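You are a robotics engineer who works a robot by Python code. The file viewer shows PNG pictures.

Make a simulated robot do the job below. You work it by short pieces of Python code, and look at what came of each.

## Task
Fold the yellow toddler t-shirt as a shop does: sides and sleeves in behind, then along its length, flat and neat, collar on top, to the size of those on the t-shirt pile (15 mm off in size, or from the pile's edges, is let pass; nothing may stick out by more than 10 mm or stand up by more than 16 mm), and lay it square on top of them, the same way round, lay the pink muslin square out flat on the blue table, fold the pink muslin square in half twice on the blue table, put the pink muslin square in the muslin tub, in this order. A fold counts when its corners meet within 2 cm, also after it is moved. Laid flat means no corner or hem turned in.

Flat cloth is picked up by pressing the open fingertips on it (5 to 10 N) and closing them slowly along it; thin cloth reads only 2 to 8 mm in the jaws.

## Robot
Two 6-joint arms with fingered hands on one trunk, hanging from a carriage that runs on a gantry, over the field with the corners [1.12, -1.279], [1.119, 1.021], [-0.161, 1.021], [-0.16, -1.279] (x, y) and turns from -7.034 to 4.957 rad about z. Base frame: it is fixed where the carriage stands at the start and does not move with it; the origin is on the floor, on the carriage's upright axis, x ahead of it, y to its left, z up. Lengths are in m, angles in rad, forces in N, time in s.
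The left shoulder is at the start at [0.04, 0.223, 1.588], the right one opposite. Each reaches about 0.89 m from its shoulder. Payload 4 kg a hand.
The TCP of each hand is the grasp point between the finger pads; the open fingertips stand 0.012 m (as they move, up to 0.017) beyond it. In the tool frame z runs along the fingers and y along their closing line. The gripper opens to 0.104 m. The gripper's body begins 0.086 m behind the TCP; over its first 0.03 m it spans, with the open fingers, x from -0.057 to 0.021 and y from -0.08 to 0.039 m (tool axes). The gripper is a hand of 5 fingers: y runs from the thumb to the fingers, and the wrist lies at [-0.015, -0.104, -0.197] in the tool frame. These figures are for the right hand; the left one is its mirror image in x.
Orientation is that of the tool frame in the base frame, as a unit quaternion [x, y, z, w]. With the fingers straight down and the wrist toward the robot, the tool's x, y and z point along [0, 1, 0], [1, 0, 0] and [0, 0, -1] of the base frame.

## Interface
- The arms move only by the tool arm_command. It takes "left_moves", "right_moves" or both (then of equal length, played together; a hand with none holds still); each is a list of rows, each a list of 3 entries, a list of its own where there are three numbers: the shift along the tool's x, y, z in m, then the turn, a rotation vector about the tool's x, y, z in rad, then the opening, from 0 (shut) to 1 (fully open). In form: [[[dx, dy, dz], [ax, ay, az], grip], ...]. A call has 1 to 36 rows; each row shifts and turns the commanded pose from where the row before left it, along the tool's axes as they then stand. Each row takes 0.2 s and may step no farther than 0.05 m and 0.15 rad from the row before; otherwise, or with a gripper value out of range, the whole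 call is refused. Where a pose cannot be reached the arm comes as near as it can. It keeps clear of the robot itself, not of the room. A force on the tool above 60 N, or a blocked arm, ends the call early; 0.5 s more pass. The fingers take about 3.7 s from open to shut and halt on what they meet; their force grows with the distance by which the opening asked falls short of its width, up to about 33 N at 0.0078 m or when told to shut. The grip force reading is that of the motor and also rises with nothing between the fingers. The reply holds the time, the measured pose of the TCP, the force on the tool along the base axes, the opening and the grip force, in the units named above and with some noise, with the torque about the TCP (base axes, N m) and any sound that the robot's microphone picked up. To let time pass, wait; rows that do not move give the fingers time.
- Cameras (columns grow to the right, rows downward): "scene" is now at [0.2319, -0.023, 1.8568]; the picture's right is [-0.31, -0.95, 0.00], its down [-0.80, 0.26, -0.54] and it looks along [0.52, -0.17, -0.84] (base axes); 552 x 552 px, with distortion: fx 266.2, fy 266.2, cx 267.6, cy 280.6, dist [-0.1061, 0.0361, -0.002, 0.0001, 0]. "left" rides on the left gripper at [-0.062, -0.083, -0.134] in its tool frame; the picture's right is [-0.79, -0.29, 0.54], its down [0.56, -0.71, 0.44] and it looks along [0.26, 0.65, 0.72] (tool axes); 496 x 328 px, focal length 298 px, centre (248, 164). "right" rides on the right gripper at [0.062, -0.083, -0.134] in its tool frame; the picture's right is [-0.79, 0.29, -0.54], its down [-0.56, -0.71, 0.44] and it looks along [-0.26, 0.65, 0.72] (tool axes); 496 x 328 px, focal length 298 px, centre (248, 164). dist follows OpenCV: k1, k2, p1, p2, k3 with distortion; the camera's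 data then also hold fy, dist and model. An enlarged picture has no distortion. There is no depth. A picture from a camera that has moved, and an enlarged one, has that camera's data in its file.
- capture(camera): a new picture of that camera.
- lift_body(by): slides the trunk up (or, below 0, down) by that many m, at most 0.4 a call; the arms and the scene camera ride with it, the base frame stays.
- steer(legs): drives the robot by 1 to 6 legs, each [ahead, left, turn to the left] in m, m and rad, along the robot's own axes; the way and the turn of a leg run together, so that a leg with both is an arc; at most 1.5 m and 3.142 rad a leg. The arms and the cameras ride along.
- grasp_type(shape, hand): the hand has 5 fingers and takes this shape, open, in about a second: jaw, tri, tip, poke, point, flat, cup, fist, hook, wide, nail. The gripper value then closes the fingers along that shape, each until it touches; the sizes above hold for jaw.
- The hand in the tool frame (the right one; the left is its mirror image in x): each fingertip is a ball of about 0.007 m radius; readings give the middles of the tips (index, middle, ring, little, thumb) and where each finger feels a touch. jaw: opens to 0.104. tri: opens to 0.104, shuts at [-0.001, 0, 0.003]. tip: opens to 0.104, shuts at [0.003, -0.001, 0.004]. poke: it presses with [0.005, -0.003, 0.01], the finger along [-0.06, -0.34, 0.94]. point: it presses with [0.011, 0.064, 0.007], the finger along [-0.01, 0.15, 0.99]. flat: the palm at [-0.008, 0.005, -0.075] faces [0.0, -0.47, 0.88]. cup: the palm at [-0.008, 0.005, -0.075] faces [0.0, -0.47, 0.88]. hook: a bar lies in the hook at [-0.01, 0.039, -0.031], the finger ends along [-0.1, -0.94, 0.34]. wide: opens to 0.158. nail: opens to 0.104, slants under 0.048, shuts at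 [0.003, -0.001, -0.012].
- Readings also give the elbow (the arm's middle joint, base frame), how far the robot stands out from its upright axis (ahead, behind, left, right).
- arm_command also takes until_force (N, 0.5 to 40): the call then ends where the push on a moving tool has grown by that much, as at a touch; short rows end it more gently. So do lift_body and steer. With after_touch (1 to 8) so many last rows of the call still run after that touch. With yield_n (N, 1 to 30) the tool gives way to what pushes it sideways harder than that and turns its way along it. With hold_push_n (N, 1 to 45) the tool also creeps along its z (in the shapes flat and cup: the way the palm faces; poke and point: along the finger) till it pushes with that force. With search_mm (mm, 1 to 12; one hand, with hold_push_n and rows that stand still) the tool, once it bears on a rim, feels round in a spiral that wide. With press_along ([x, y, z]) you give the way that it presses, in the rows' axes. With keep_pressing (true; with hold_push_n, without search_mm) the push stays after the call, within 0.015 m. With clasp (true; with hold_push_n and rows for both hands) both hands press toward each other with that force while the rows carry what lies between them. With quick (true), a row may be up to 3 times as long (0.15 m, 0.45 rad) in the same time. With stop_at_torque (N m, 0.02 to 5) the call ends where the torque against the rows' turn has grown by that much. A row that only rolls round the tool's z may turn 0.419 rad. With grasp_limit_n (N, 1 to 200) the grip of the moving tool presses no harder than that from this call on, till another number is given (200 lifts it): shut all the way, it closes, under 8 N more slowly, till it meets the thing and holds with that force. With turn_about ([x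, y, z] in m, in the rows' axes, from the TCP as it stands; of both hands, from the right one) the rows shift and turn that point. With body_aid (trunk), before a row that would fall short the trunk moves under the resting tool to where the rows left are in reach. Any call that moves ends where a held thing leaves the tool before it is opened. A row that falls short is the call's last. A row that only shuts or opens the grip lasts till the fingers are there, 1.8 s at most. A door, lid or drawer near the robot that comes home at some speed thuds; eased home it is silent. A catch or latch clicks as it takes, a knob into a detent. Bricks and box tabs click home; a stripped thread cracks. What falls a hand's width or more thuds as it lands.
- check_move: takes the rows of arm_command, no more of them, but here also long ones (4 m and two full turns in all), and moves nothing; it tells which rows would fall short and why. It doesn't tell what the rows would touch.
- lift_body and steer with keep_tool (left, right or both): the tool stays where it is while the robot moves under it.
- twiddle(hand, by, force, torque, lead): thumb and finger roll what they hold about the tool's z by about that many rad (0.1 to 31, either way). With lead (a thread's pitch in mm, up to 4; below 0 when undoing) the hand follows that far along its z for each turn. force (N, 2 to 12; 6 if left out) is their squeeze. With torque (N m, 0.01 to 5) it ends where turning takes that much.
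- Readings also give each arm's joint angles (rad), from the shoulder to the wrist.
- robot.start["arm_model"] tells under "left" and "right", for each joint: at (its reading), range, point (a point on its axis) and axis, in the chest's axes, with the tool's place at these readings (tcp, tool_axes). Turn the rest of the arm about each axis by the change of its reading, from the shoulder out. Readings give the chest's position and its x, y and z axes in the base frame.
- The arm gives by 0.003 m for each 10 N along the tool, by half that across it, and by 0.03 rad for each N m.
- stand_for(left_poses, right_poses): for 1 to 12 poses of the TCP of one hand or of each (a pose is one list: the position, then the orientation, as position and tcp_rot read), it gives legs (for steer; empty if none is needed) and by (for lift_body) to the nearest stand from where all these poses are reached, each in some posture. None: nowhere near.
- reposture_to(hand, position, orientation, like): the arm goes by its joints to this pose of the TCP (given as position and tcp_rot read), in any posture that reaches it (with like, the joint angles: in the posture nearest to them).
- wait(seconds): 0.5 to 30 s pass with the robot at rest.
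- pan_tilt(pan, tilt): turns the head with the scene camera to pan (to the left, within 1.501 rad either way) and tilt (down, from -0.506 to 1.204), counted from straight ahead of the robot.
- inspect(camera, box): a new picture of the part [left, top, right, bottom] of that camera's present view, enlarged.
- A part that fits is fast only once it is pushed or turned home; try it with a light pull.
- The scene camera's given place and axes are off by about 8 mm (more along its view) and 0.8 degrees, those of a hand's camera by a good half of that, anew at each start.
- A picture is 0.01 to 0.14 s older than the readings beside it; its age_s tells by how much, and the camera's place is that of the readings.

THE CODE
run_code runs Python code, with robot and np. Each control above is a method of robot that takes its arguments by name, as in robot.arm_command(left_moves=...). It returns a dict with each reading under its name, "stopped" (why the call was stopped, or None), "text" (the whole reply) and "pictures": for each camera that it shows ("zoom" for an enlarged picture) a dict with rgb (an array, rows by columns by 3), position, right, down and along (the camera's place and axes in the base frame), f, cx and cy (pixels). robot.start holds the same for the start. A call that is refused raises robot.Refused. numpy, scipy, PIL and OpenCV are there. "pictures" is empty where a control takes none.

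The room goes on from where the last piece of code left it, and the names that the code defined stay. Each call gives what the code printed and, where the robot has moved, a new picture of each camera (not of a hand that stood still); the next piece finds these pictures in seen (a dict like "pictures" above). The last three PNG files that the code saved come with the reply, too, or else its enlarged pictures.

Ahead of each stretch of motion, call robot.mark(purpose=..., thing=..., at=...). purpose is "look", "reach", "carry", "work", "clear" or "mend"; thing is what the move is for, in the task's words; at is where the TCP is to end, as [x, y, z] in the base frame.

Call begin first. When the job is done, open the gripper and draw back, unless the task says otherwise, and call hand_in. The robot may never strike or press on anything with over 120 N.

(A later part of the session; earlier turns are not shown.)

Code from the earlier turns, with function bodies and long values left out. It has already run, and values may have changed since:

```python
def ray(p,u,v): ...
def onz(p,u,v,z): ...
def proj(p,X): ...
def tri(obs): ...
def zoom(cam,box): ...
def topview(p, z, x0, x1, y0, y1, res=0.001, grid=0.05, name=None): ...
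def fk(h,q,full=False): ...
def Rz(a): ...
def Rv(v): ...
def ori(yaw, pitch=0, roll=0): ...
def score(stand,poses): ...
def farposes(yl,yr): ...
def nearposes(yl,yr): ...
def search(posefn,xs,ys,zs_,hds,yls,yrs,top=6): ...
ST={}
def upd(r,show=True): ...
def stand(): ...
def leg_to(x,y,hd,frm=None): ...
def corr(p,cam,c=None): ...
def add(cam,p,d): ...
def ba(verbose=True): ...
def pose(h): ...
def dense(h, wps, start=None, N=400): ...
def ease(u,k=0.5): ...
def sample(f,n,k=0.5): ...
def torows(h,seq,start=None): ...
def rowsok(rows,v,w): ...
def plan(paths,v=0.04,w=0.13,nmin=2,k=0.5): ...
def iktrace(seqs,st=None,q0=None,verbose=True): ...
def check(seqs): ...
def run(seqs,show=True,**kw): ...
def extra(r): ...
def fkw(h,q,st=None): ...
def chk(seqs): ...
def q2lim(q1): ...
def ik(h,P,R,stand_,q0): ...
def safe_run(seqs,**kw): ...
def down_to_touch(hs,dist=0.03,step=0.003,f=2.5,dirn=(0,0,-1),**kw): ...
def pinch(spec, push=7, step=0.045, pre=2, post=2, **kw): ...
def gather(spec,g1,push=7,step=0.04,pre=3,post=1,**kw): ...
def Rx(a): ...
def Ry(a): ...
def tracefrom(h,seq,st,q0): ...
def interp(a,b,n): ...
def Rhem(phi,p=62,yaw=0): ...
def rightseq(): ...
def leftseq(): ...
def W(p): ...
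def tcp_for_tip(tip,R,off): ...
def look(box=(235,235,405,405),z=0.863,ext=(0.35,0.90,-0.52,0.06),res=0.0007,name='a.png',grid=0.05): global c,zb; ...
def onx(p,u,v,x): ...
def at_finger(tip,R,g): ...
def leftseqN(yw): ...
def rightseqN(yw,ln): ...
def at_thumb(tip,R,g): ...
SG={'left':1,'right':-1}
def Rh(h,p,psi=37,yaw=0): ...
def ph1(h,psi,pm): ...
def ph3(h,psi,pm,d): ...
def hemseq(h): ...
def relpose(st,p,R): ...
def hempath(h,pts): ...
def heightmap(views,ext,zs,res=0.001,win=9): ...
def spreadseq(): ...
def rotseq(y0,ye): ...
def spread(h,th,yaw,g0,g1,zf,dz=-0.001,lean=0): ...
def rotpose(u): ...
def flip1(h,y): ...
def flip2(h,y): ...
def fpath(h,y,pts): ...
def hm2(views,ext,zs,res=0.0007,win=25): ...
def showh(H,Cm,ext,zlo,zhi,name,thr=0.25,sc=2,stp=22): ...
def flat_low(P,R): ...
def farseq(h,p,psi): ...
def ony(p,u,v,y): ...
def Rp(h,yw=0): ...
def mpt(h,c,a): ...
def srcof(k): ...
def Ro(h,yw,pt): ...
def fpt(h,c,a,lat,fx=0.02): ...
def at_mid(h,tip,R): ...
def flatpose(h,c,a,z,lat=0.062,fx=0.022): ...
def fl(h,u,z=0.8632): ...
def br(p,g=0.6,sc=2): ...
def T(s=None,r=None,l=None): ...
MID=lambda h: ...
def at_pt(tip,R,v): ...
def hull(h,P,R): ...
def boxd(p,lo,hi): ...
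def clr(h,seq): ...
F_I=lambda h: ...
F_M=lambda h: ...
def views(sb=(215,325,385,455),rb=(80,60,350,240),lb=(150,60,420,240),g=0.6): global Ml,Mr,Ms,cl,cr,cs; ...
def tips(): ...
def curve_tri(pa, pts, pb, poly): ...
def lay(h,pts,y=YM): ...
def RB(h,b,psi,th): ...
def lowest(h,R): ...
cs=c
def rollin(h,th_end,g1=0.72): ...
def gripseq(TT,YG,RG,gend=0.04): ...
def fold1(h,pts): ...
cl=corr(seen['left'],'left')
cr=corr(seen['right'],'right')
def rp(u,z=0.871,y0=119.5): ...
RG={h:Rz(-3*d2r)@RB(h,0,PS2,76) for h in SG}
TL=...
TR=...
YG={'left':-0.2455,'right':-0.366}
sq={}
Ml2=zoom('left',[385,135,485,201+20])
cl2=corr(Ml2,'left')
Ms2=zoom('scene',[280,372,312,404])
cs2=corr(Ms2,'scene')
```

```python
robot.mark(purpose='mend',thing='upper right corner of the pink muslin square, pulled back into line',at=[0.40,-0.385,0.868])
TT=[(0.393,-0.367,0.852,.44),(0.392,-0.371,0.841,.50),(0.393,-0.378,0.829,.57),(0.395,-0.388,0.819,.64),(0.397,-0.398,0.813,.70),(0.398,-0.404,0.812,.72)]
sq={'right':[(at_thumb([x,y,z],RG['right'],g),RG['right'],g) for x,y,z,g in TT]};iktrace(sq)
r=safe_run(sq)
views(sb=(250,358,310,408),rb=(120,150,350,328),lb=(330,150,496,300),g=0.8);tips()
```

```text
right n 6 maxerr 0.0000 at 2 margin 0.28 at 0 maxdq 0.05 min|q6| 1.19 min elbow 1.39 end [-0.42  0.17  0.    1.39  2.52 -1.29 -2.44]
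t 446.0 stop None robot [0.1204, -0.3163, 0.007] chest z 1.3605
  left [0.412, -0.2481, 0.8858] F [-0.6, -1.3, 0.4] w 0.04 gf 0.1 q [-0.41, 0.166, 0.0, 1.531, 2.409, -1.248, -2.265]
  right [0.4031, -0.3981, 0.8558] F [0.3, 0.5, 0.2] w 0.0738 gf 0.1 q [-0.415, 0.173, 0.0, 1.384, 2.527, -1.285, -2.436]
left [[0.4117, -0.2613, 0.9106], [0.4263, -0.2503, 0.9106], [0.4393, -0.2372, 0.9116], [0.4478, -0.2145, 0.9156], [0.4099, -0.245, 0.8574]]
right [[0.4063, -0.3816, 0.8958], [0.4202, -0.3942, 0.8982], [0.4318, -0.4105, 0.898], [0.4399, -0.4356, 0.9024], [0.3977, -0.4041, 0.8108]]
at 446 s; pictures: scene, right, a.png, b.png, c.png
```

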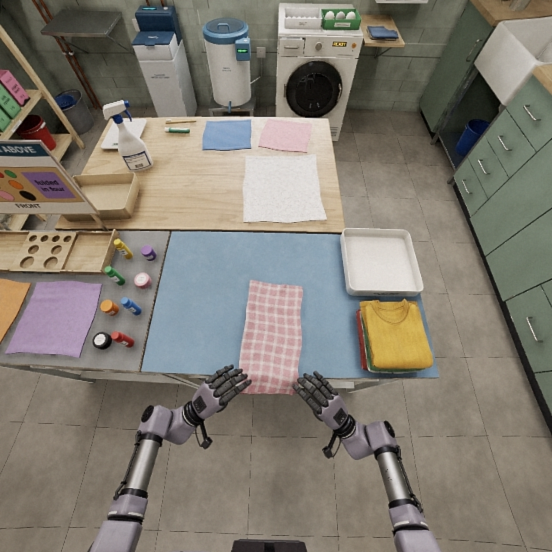

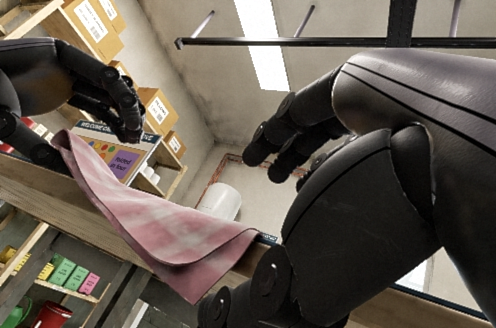

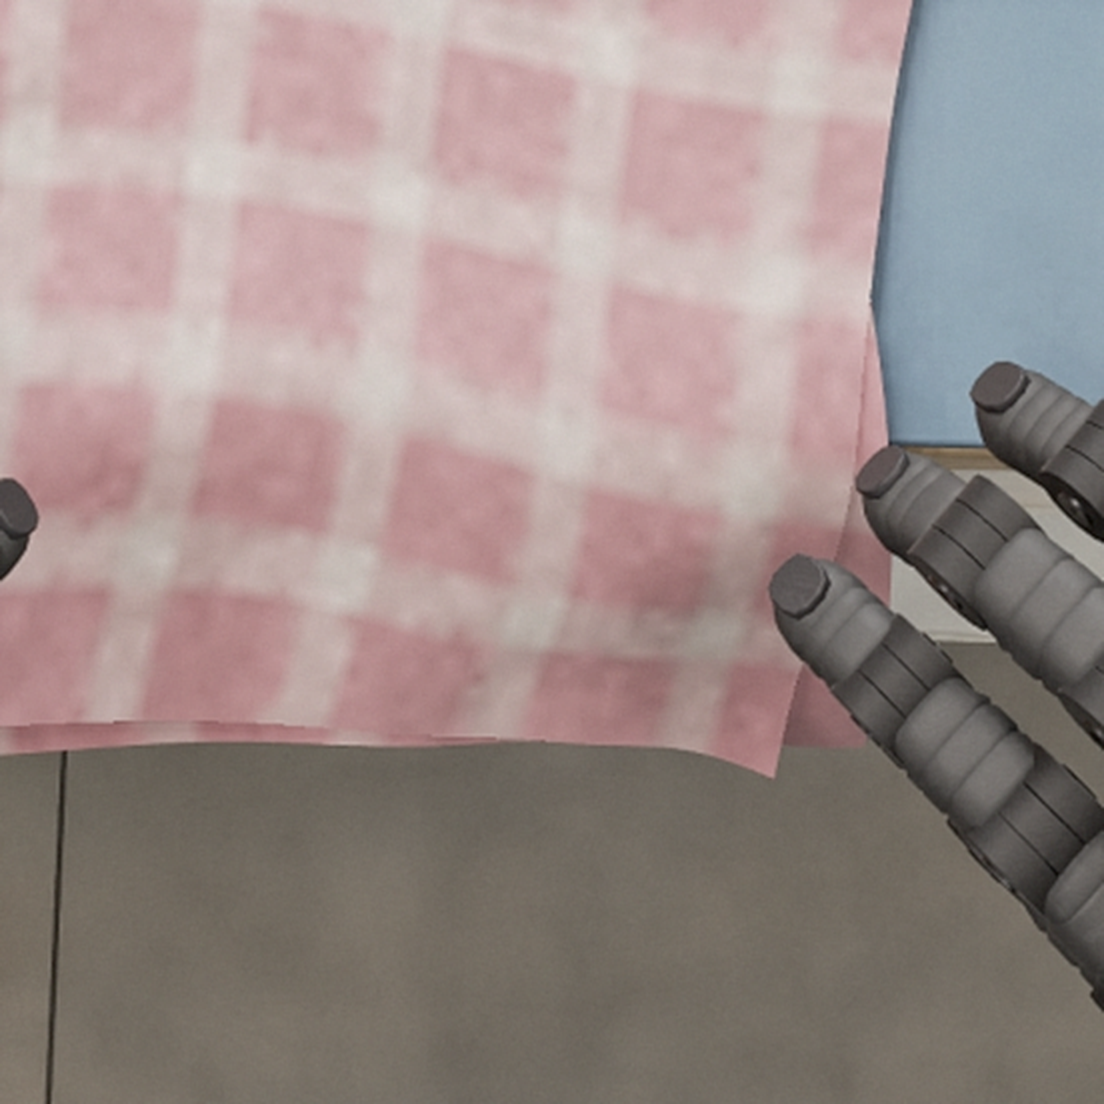

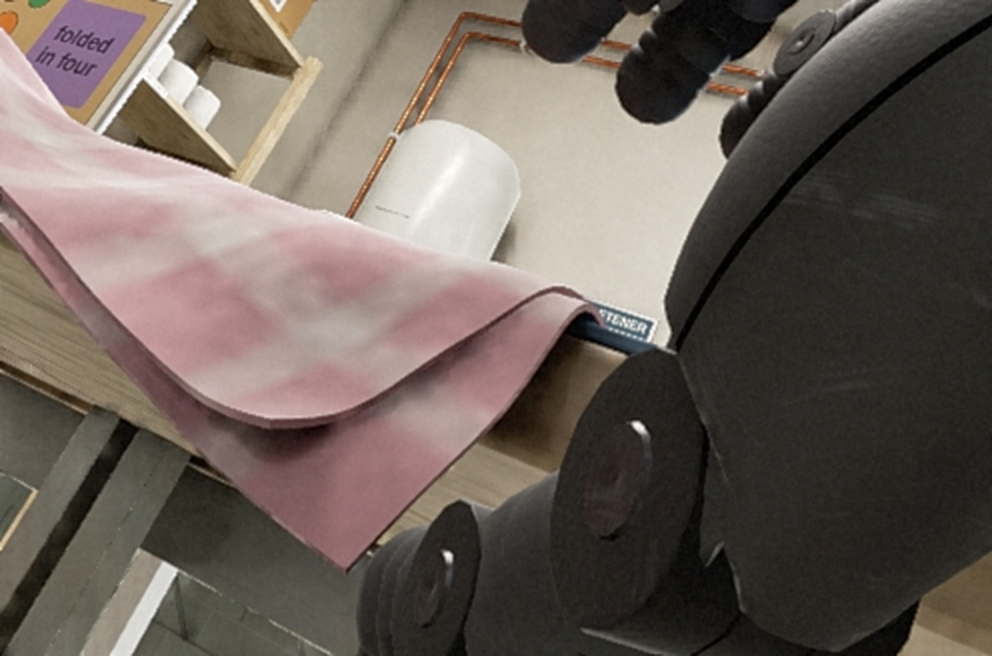

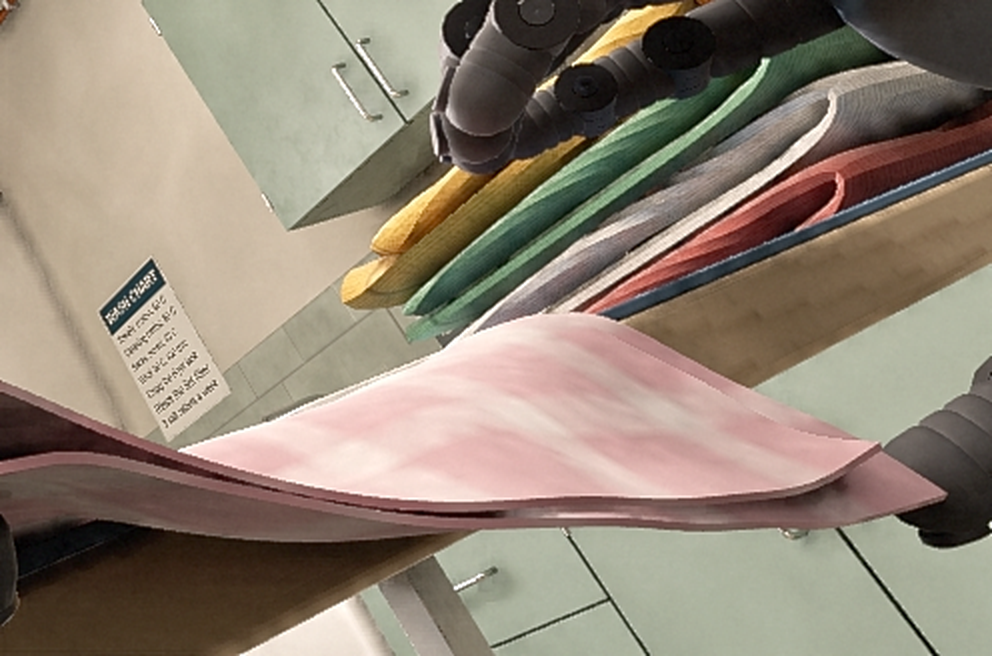

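```python
print('top corner',T((775,778),(270,424),(880,446)))
print('bottom corner',T(None,(347,573),(946,497)))
print('top side edge');curve_tri(cr,[(330,418),(400,383),(470,335),(530,297)],cs,[(775,778),(797,680),(835,560),(855,470),(868,330)])
print('bottom side edge');curve_tri(cr,[(380,545),(440,478),(495,425),(550,350)],cs,[(886,760),(890,700),(892,600),(890,500),(888,440)])
print('top hem');curve_tri(cs,[(700,752),(600,744),(500,740)],cl,[(500,508),(600,503),(700,503),(780,495),(840,470),(880,446)])
```

```text
top corner (array([ 0.3893, -0.3787,  0.8221]), array([0.0014, 0.0006, 0.0013]))
bottom corner (array([ 0.3959, -0.3933,  0.8114]), array([0.0001, 0.0001]))
top side edge
(330, 418) [ 0.3958 -0.3814  0.8262] 0.0001
(400, 383) [ 0.4045 -0.3833  0.8349] 0.0
(470, 335) [ 0.4129 -0.3856  0.8464] 0.0
(530, 297) [ 0.4221 -0.3875  0.8575] 0.0
bottom side edge
(380, 545) [ 0.3919 -0.3977  0.8154] 0.0001
(440, 478) [ 0.3992 -0.3974  0.8253] 0.0
(495, 425) [ 0.4092 -0.3968  0.8354] 0.0
(550, 350) [ 0.4192 -0.3955  0.85  ] 0.0
top hem
(700, 752) [ 0.3919 -0.3683  0.8222] 0.0
(600, 744) [ 0.3925 -0.3528  0.8237] 0.0
(500, 740) [ 0.3924 -0.3372  0.8278] 0.0001
at 446 s; pictures: none, as the robot has not moved
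```

```python
TT=[(0.393,-0.410,0.820,.70),(0.391,-0.407,0.833,.66),(0.394,-0.399,0.840,.62),(0.399,-0.3945,0.837,.62),(0.406,-0.393,0.830,.62),(0.412,-0.392,0.8245,.62),(0.414,-0.388,0.8225,.62),(0.414,-0.381,0.8225,.62),(0.4135,-0.374,0.823,.62),(0.412,-0.370,0.824,.62)]
sq={'right':[(at_thumb([x,y,z],RG['right'],g),RG['right'],g) for x,y,z,g in TT]};iktrace(sq)
r=safe_run(sq)
views(sb=(250,358,310,408),rb=(120,170,350,328),lb=(330,150,496,300),g=0.8);tips()
```

```text
right n 10 maxerr 0.0000 at 1 margin 0.28 at 9 maxdq 0.06 min|q6| 1.22 min elbow 1.38 end [-0.41  0.09  0.    1.43  2.44 -1.24 -2.41]
t 448.3 stop None robot [0.1204, -0.3164, 0.007] chest z 1.3605
  left [0.4119, -0.2481, 0.8858] F [-0.7, -1.4, 0.4] w 0.04 gf 0.1 q [-0.41, 0.166, 0.0, 1.531, 2.409, -1.248, -2.265]
  right [0.4161, -0.365, 0.8627] F [0.2, 0.4, 0.2] w 0.0651 gf 0.0 q [-0.405, 0.098, 0.0, 1.429, 2.443, -1.236, -2.412]
left [[0.4116, -0.2613, 0.9106], [0.4262, -0.2503, 0.9106], [0.4392, -0.2372, 0.9116], [0.4477, -0.2145, 0.9156], [0.4098, -0.245, 0.8574]]
right [[0.4187, -0.3488, 0.9002], [0.432, -0.3624, 0.8996], [0.4431, -0.3785, 0.9004], [0.4523, -0.4017, 0.9034], [0.4118, -0.3702, 0.8237]]
at 448 s; pictures: scene, right, a.png, b.png, c.png
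```

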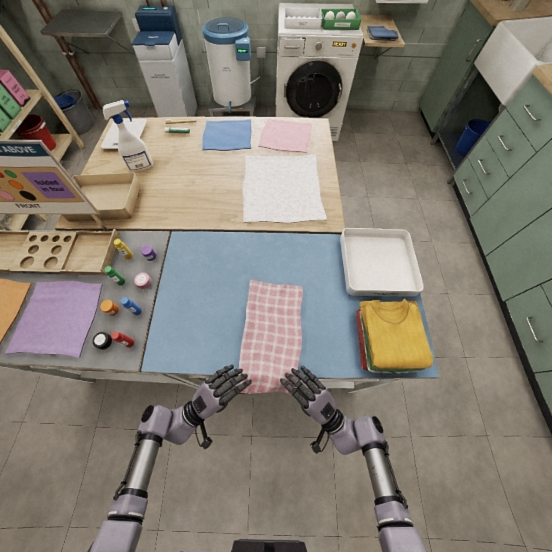

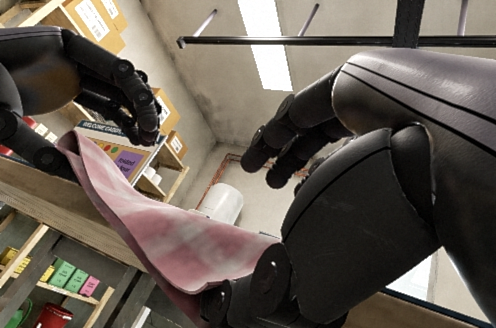

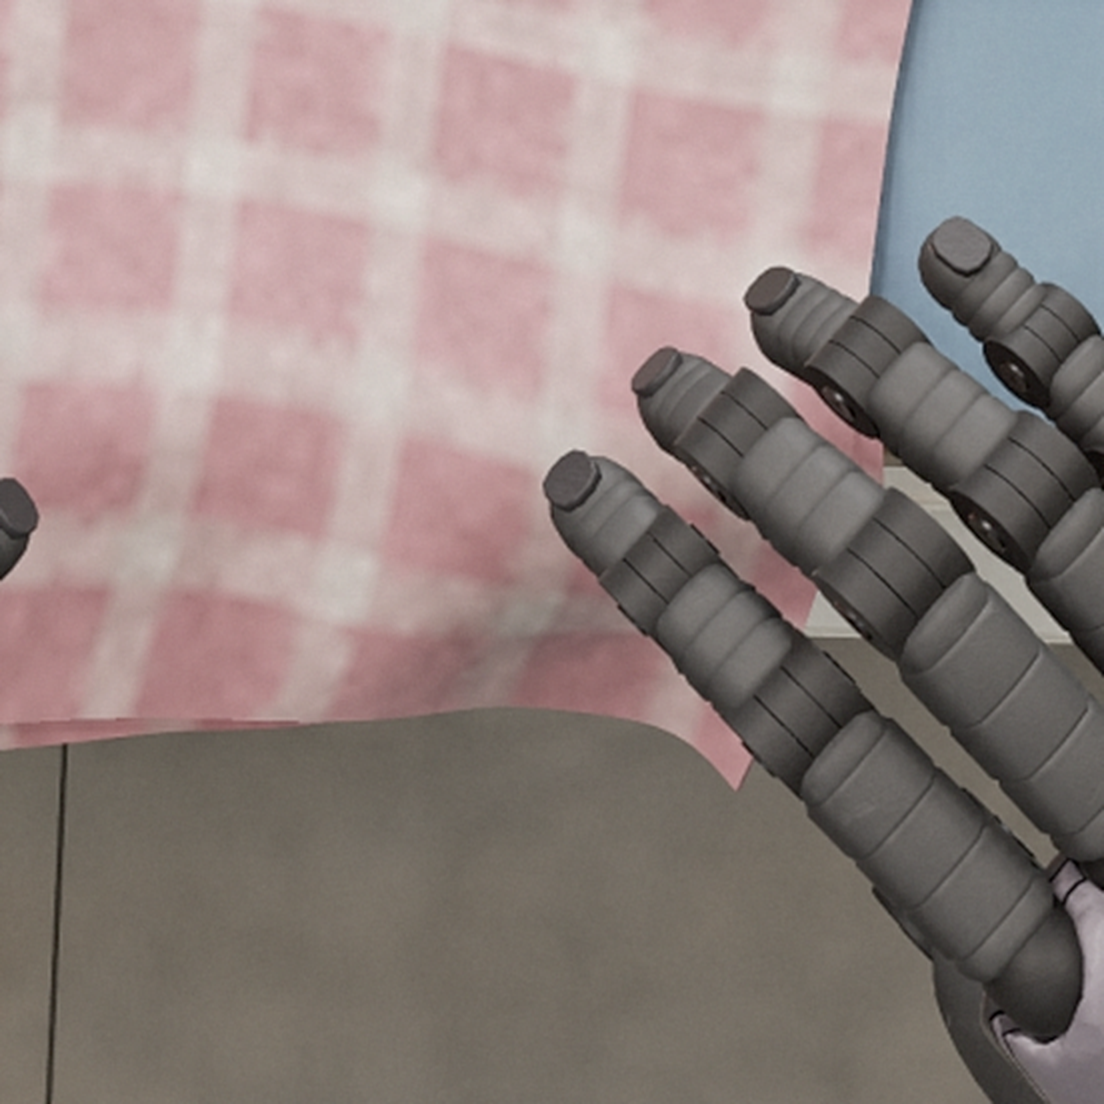

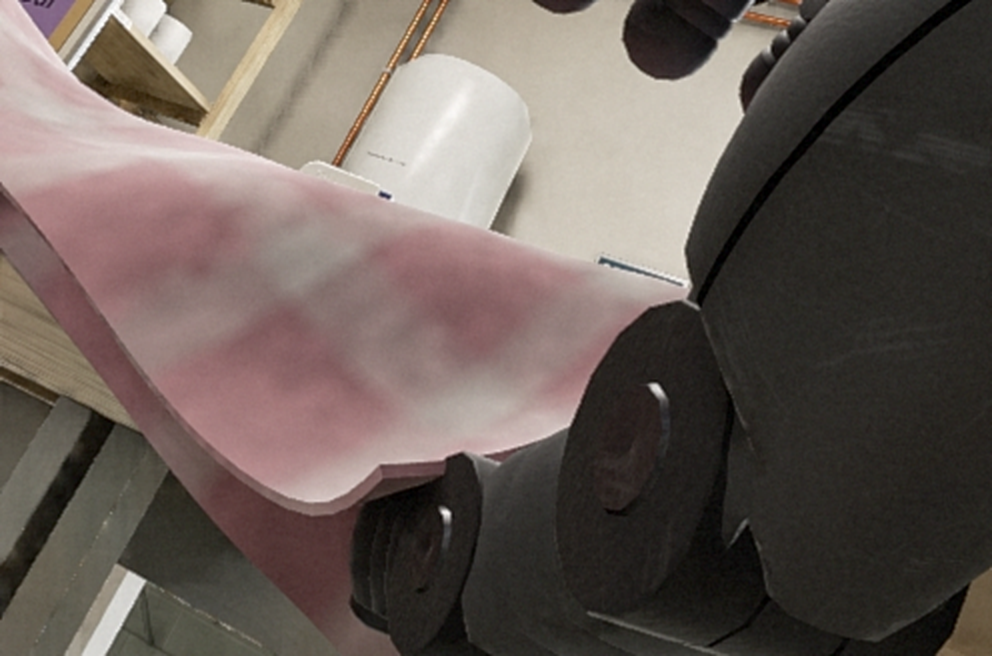

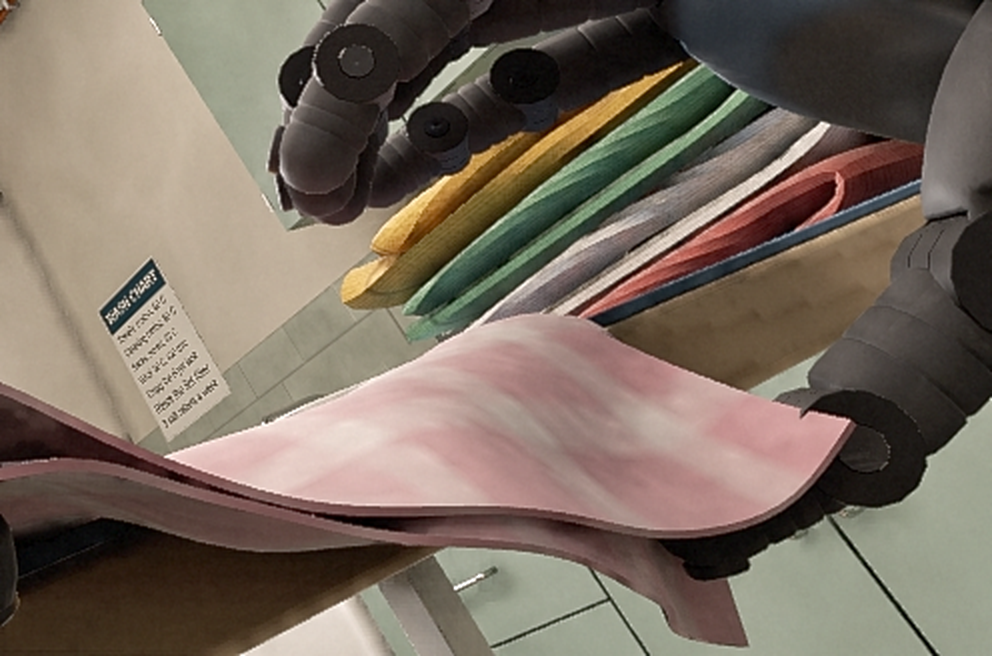

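```python
TT=[(0.407,-0.368,0.829,.57),(0.402,-0.366,0.836,.52),(0.398,-0.365,0.844,.47),(0.396,-0.364,0.852,.42),(0.395,-0.364,0.858,.37),(0.394,-0.364,0.862,.32),(0.394,-0.364,0.864,.27),(0.394,-0.364,0.865,.22),(0.394,-0.364,0.865,.17),(0.394,-0.364,0.865,.12),(0.394,-0.364,0.865,.07)]
R=RG['right'];s=[(at_thumb([x,y,z],R,g),R,g) for x,y,z,g in TT];pe=at_thumb([0.394,-0.364,0.865],R,0.04);s+=[(pe,R,0.03),(pe,R,0),(pe,R,0)]
r=safe_run({'right':s},grasp_limit_n=10,show=False)
P,R=pose('right')
r=safe_run({'right':[(P+np.array([0.001,-0.021,0.003])*u,R,0) for u in (0.15,0.4,0.65,0.87,1)]})
views(sb=(230,300,320,410),rb=(120,170,350,328),lb=(330,130,496,300),g=0.8);tips()
```

```text
t 454.3 stop None robot [0.1204, -0.3164, 0.007] chest z 1.3605
  left [0.4118, -0.2482, 0.8858] F [-0.5, -1.6, 0.7] w 0.04 gf 0.1 q [-0.41, 0.166, 0.0, 1.531, 2.409, -1.248, -2.265]
  right [0.3953, -0.3857, 0.8775] F [0.3, 0.7, 0.1] w 0.0 gf 9.5 q [-0.48, 0.157, 0.0, 1.513, 2.506, -1.227, -2.405]
left [[0.4115, -0.2614, 0.9106], [0.4261, -0.2504, 0.9106], [0.4391, -0.2373, 0.9116], [0.4476, -0.2146, 0.9156], [0.4097, -0.2451, 0.8574]]
right [[0.3948, -0.3763, 0.881], [0.4061, -0.388, 0.8821], [0.415, -0.4025, 0.8771], [0.419, -0.4231, 0.8812], [0.3968, -0.3842, 0.8687]]
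at 454 s; pictures: scene, right, a.png, b.png, c.png
```

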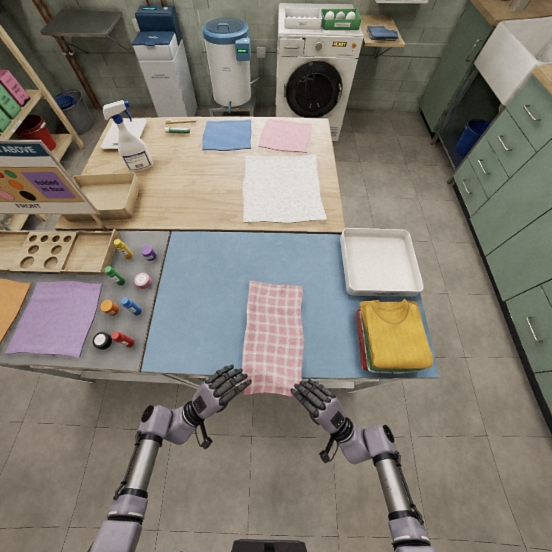

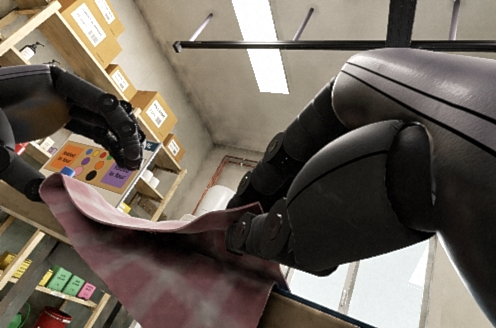

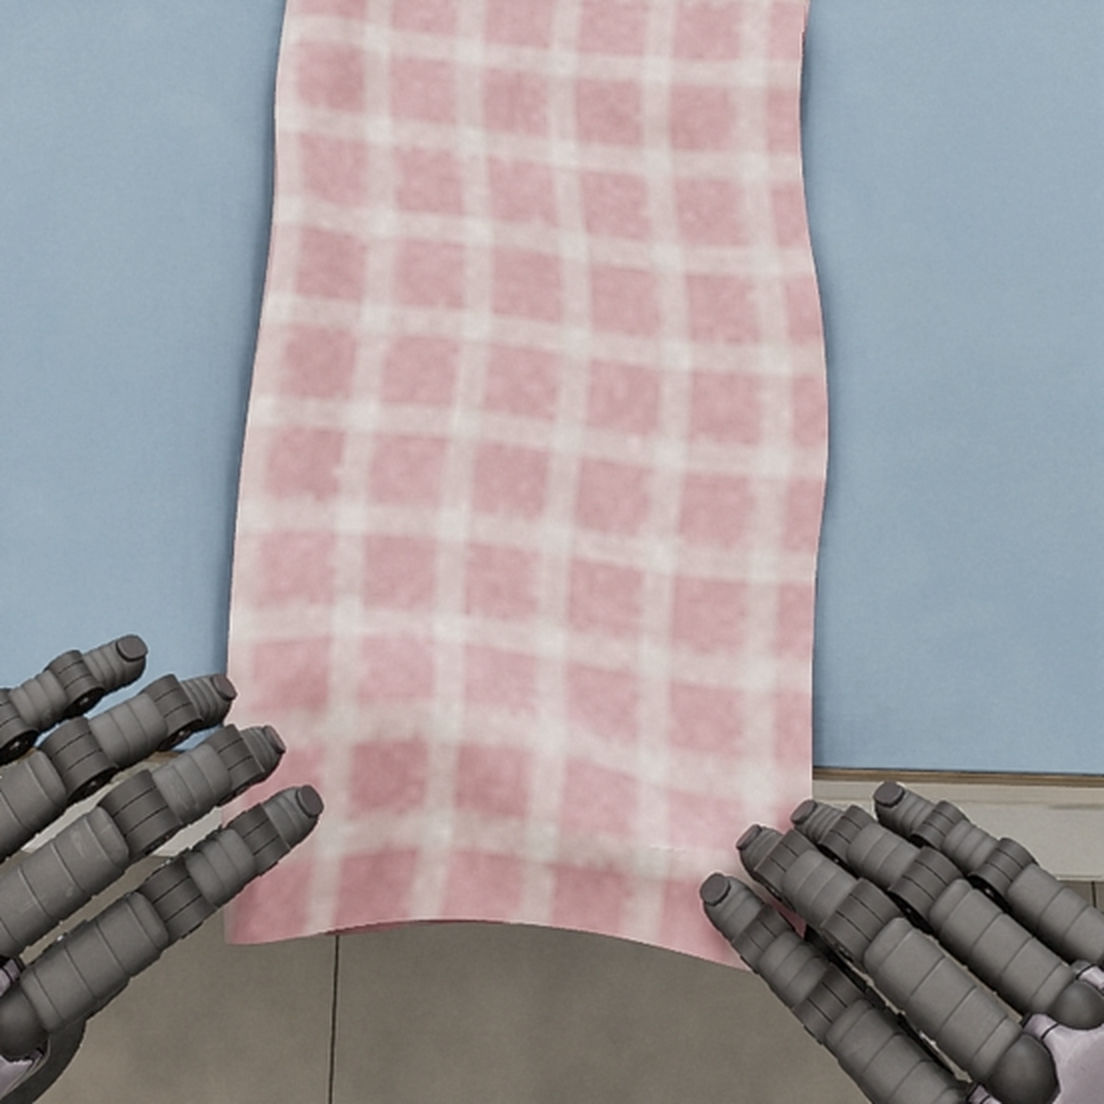

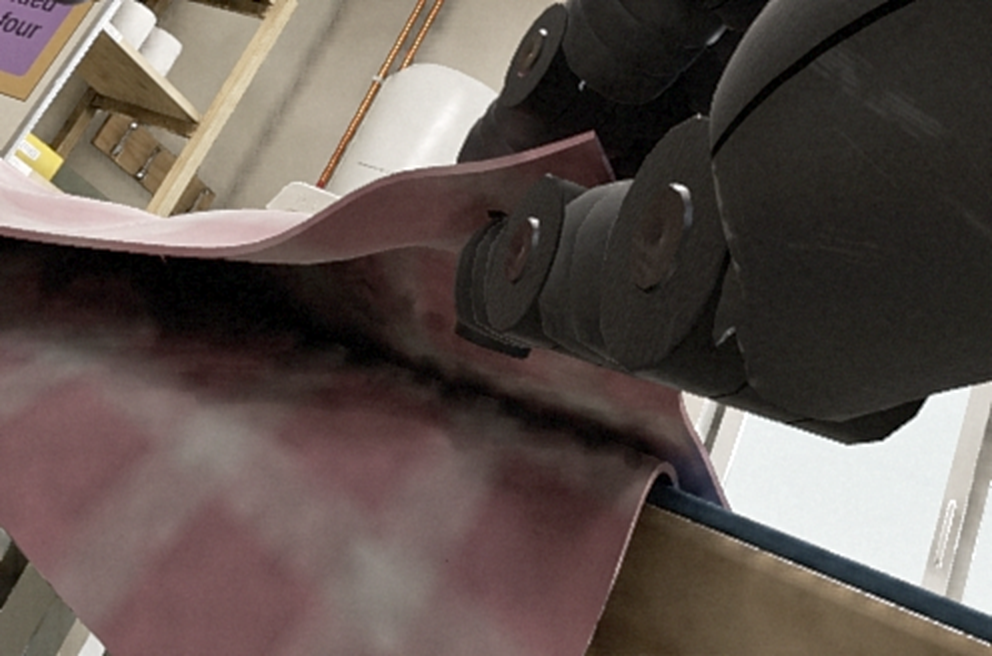

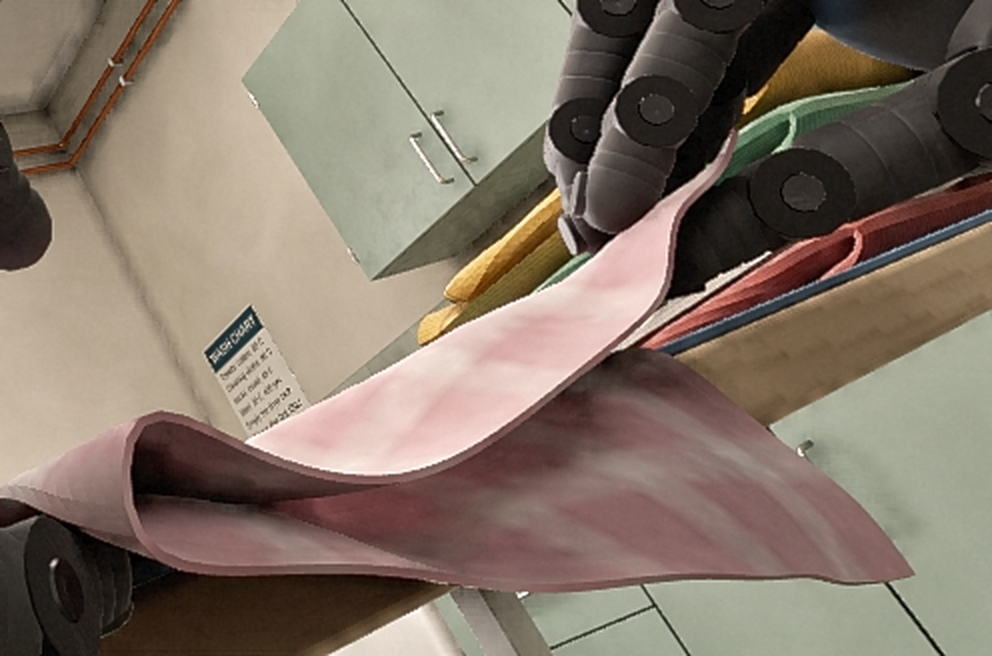

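```python
print('top corner',T(None,(592,133),(736,130)))
print('bottom corner',[onx(cl,457,286.5,x).round(4) for x in(0.395,0.40,0.405,0.41)])
print('bottom edge',[onx(cr,640/2,500/2,x).round(4) for x in(0.42,0.425)],[onx(cr,587/2,650/2,x).round(4) for x in(0.405,0.41,0.415)],onx(cr,678/2,485/2,0.44))
print('top edge',onz(cs,813/2,765/2,0.868),onz(cs,815/2,580/2,0.865),onz(cs,828/2,420/2,0.865))
print('left edge',onz(cs,227/2,940/2,0.872),onz(cs,228/2,680/2,0.87))
```

```text
top corner (array([ 0.3793, -0.3917,  0.8831]), array([0.0005, 0.0005]))
bottom corner [array([ 0.395 , -0.3716,  0.8086]), array([ 0.4   , -0.3799,  0.8074]), array([ 0.405 , -0.3882,  0.8062]), array([ 0.41  , -0.3965,  0.805 ])]
bottom edge [array([ 0.42  , -0.3998,  0.855 ]), array([ 0.425 , -0.3983,  0.8557])] [array([ 0.405 , -0.4045,  0.8367]), array([ 0.41  , -0.4031,  0.8369]), array([ 0.415 , -0.4016,  0.837 ])] [ 0.44   -0.3983  0.8616]
top edge [ 0.4329 -0.4017  0.868 ] [ 0.4834 -0.4042  0.865 ] [ 0.5295 -0.4094  0.865 ]
left edge [ 0.3838 -0.2432  0.872 ] [ 0.4505 -0.2385  0.87  ]
at 454 s; pictures: none, as the robot has not moved
```

```python
P,R=pose('right');R=RG['right']
s=[(P+np.array([0,-0.0065,0])*u,R,0) for u in (0.4,0.8,1)]
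x0,y0,z0=P+np.array([0,-0.0065,0])+R@[0,-0.007,0.003]
TT=[(0,0,0,.06),(0,0,-0.002,.12),(0,0,-0.006,.19),(0,-0.001,-0.012,.26),(-0.001,-0.005,-0.019,.33),(-0.003,-0.012,-0.026,.40),(-0.006,-0.021,-0.033,.47),(-0.009,-0.030,-0.041,.54),(-0.010,-0.036,-0.052,.61),(-0.009,-0.037,-0.064,.68),(-0.006,-0.035,-0.076,.75),(-0.002,-0.030,-0.084,.82)]
s+=[(at_thumb([x0+a,y0+b,z0+c_],R,g),R,g) for a,b,c_,g in TT]
sq={'right':s};iktrace(sq);r=safe_run(sq)
views(sb=(235,350,315,410),rb=(60,130,350,328),lb=(200,150,496,328),g=0.8);tips()
```

```text
right n 15 maxerr 0.0000 at 4 margin 0.28 at 11 maxdq 0.05 min|q6| 1.21 min elbow 1.25 end [-0.37  0.19  0.    1.25  2.55 -1.37 -2.48]
t 457.9 stop None robot [0.1204, -0.3164, 0.007] chest z 1.3605
  left [0.4119, -0.2483, 0.8858] F [-0.6, -1.6, 0.2] w 0.04 gf 0.0 q [-0.41, 0.166, 0.0, 1.531, 2.409, -1.246, -2.265]
  right [0.4005, -0.4149, 0.8358] F [0.3, 0.3, 0.4] w 0.052 gf 0.1 q [-0.368, 0.195, 0.0, 1.255, 2.555, -1.361, -2.475]
left [[0.4116, -0.2615, 0.9106], [0.4262, -0.2505, 0.9106], [0.4392, -0.2374, 0.9116], [0.4477, -0.2147, 0.9156], [0.4098, -0.2452, 0.8574]]
right [[0.4022, -0.4001, 0.8683], [0.4153, -0.4127, 0.8693], [0.4281, -0.4272, 0.8696], [0.4364, -0.4516, 0.8745], [0.3964, -0.419, 0.8013]]
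at 458 s; pictures: scene, right, a.png, b.png, c.png
```

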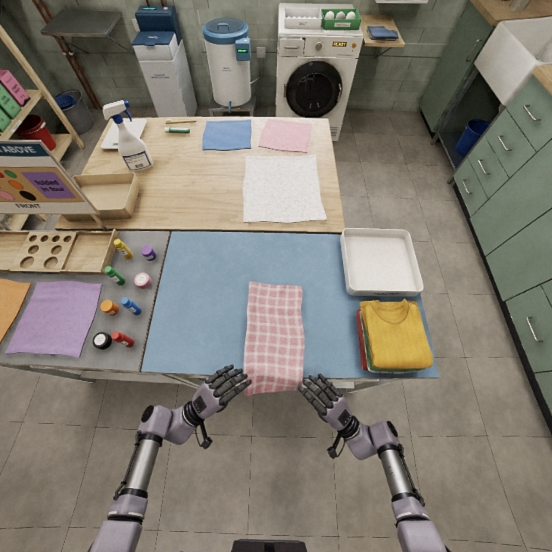

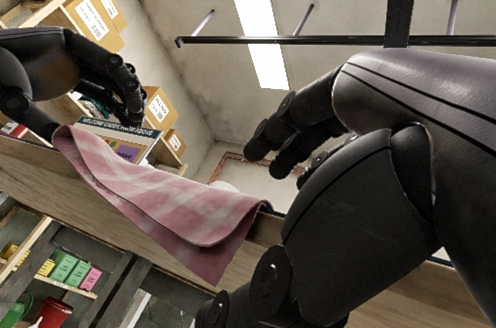

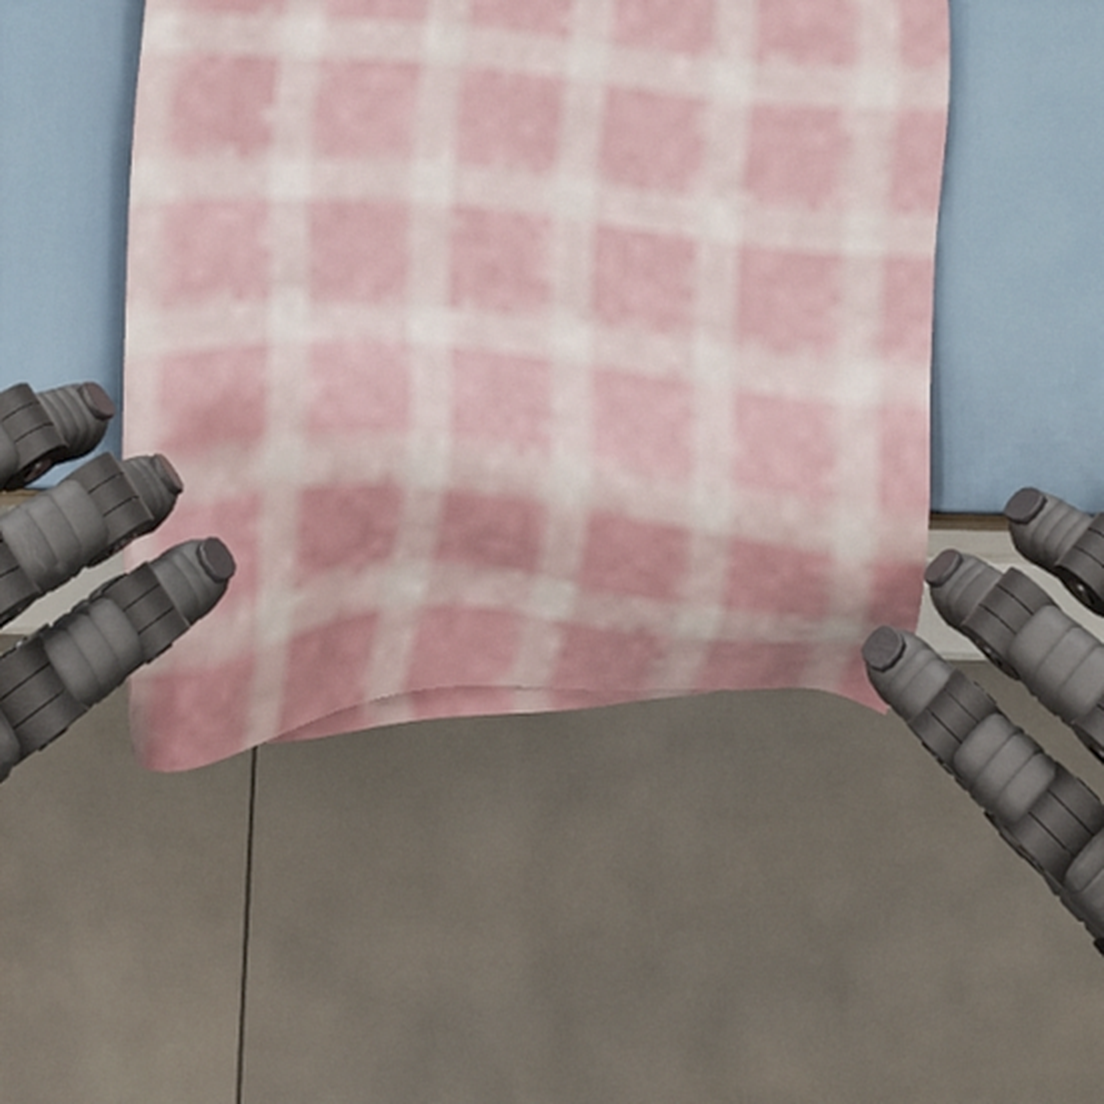

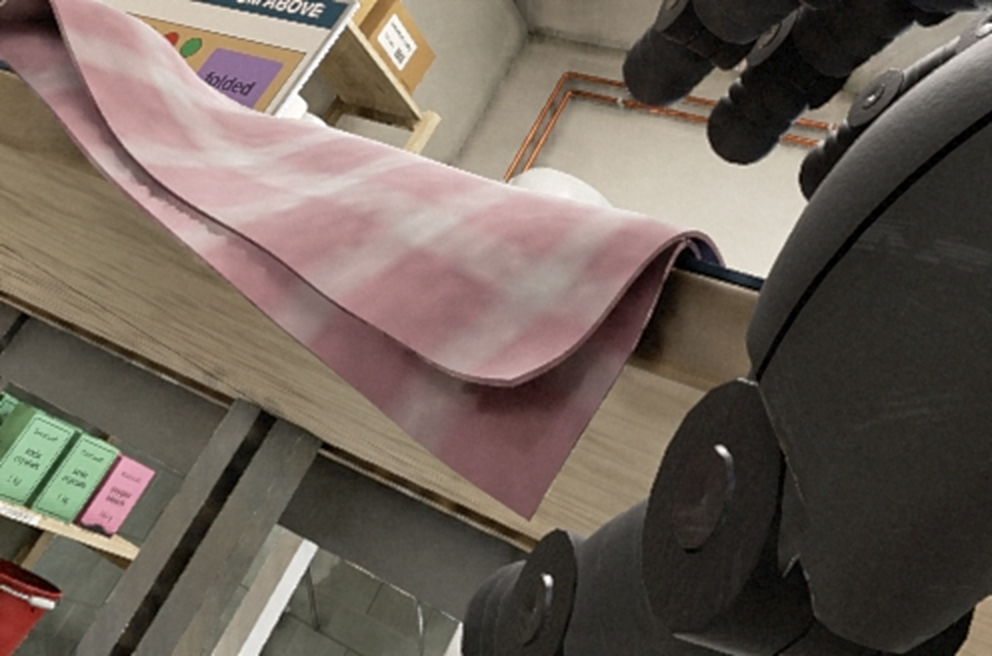

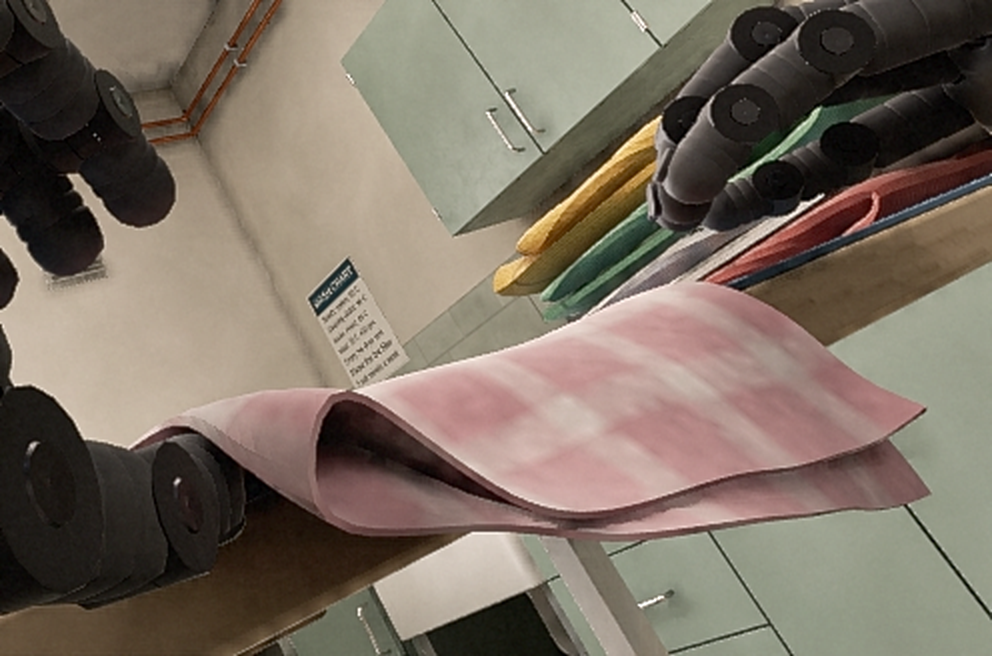

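```python
print('top corner',T((888,714),(513,384),(927,408)))
print('bottom corner',T(None,(530,521),(931,493)))
print('bottom hem');curve_tri(cr,[(430,442),(330,365),(220,272),(120,185)],cl,[(360,535),(480,530),(560,533),(660,538),(760,522),(840,510),(931,493)])
print('loop top',T((160,771),None,(345,393)),'left edge',onz(cs,130/2,690/2,0.862),onz(cs,124/2,420/2,0.868))
print('loop bottom',[onx(cl,350/2,532/2,x).round(4) for x in (0.39,0.395,0.40)],[onx(cl,316/2,470/2,x).round(4) for x in (0.385,0.39)])
r=robot.capture(camera='right');upd(r,False) if 'right_position' in r else None;tips()
```

```text
top corner (array([ 0.399 , -0.4002,  0.8182]), array([0.0011, 0.0004, 0.0011]))
bottom corner (array([ 0.4142, -0.405 ,  0.8029]), array([0., 0.]))
bottom hem
(430, 442) [ 0.4102 -0.3845  0.807 ] 0.0
(330, 365) [ 0.404  -0.3635  0.8111] 0.0
(220, 272) [ 0.3999 -0.3337  0.8178] 0.0
(120, 185) [ 0.3952 -0.3021  0.8254] 0.0
loop top (array([ 0.3813, -0.2536,  0.8586]), array([0.0003, 0.0003])) left edge [ 0.3954 -0.2472  0.862 ] [ 0.4451 -0.243   0.868 ]
loop bottom [array([ 0.39  , -0.2498,  0.8436]), array([ 0.395 , -0.2533,  0.8438]), array([ 0.4   , -0.2568,  0.8441])] [array([ 0.385 , -0.2459,  0.8517]), array([ 0.39  , -0.2494,  0.8522])]
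left [[0.4116, -0.2615, 0.9106], [0.4262, -0.2505, 0.9106], [0.4392, -0.2374, 0.9116], [0.4477, -0.2147, 0.9156], [0.4098, -0.2452, 0.8574]]
right [[0.4022, -0.4001, 0.8683], [0.4153, -0.4127, 0.8693], [0.4281, -0.4272, 0.8696], [0.4364, -0.4516, 0.8745], [0.3964, -0.419, 0.8013]]
at 458 s; pictures: none, as the robot has not moved
```

```python
TL=[(0.410,-0.244,0.851,.43),(0.411,-0.242,0.842,.49),(0.412,-0.240,0.831,.55),(0.414,-0.240,0.819,.61),(0.416,-0.243,0.808,.67),(0.421,-0.250,0.799,.73),(0.429,-0.260,0.797,.78),(0.436,-0.266,0.801,.78),(0.436,-0.267,0.809,.73),(0.429,-0.267,0.813,.68),(0.420,-0.267,0.818,.63),(0.413,-0.267,0.826,.58),(0.407,-0.267,0.835,.53),(0.404,-0.267,0.844,.48),(0.403,-0.267,0.852,.44),(0.403,-0.267,0.858,.40),(0.403,-0.267,0.860,.38)]
TR=[(0.396,-0.420,0.788,.86),(0.398,-0.417,0.784,.9),(0.402,-0.411,0.781,.92),(0.408,-0.403,0.780,.92),(0.416,-0.393,0.780,.92),(0.424,-0.385,0.783,.9),(0.430,-0.381,0.790,.86),(0.429,-0.381,0.798,.81),(0.420,-0.381,0.803,.76),(0.411,-0.381,0.809,.71),(0.404,-0.381,0.817,.66),(0.398,-0.381,0.826,.6),(0.395,-0.381,0.836,.55),(0.394,-0.381,0.845,.5),(0.394,-0.381,0.852,.45),(0.394,-0.381,0.857,.41),(0.394,-0.381,0.860,.38)]
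sq={h:[(at_thumb([x,y,z],RG[h],g),RG[h],g) for x,y,z,g in TT] for h,TT in(('left',TL),('right',TR))}
for h in SG: print([round(float((p+R@[0,0.007+0.052*g,0.004])[2]),3) for p,R,g in sq[h]])
robot.mark(purpose='reach',thing='near end of the folded pink muslin square',at=[0.395,-0.381,0.872])
iktrace(sq);r=safe_run(sq,grasp_limit_n=15)
views(sb=(235,350,315,410),rb=(40,130,350,328),lb=(200,130,496,328),g=0.8);tips()
```

```text
[0.908, 0.905, 0.9, 0.894, 0.889, 0.886, 0.889, 0.893, 0.896, 0.895, 0.895, 0.898, 0.902, 0.906, 0.91, 0.912, 0.912]
[0.888, 0.888, 0.887, 0.886, 0.886, 0.887, 0.89, 0.893, 0.893, 0.894, 0.897, 0.9, 0.905, 0.909, 0.911, 0.912, 0.912]
left n 17 maxerr 0.0000 at 3 margin 0.28 at 8 maxdq 0.05 min|q6| 1.24 min elbow 1.27 end [-0.43  0.11  0.    1.56  2.36 -1.24 -2.27]
right n 17 maxerr 0.0000 at 9 margin 0.29 at 6 maxdq 0.04 min|q6| 1.19 min elbow 1.24 end [-0.5   0.14  0.    1.57  2.48 -1.19 -2.39]
t 462.1 stop None robot [0.1204, -0.3163, 0.007] chest z 1.3605
  left [0.4053, -0.2698, 0.8872] F [-0.6, -1.3, 0.6] w 0.0384 gf 0.0 q [-0.435, 0.112, 0.0, 1.567, 2.349, -1.232, -2.264]
  right [0.3964, -0.3785, 0.8863] F [0.1, 0.7, 0.0] w 0.0389 gf 0.0 q [-0.499, 0.143, 0.0, 1.571, 2.48, -1.192, -2.386]
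left [[0.4061, -0.2833, 0.911], [0.4196, -0.2722, 0.912], [0.4307, -0.2583, 0.912], [0.4412, -0.2367, 0.9151], [0.4033, -0.2668, 0.8608]]
right [[0.3973, -0.3662, 0.9087], [0.4101, -0.3781, 0.9101], [0.421, -0.3932, 0.9096], [0.4279, -0.4156, 0.9131], [0.3943, -0.3807, 0.8587]]
at 462 s; pictures: scene, right, left, a.png, b.png, c.png
```

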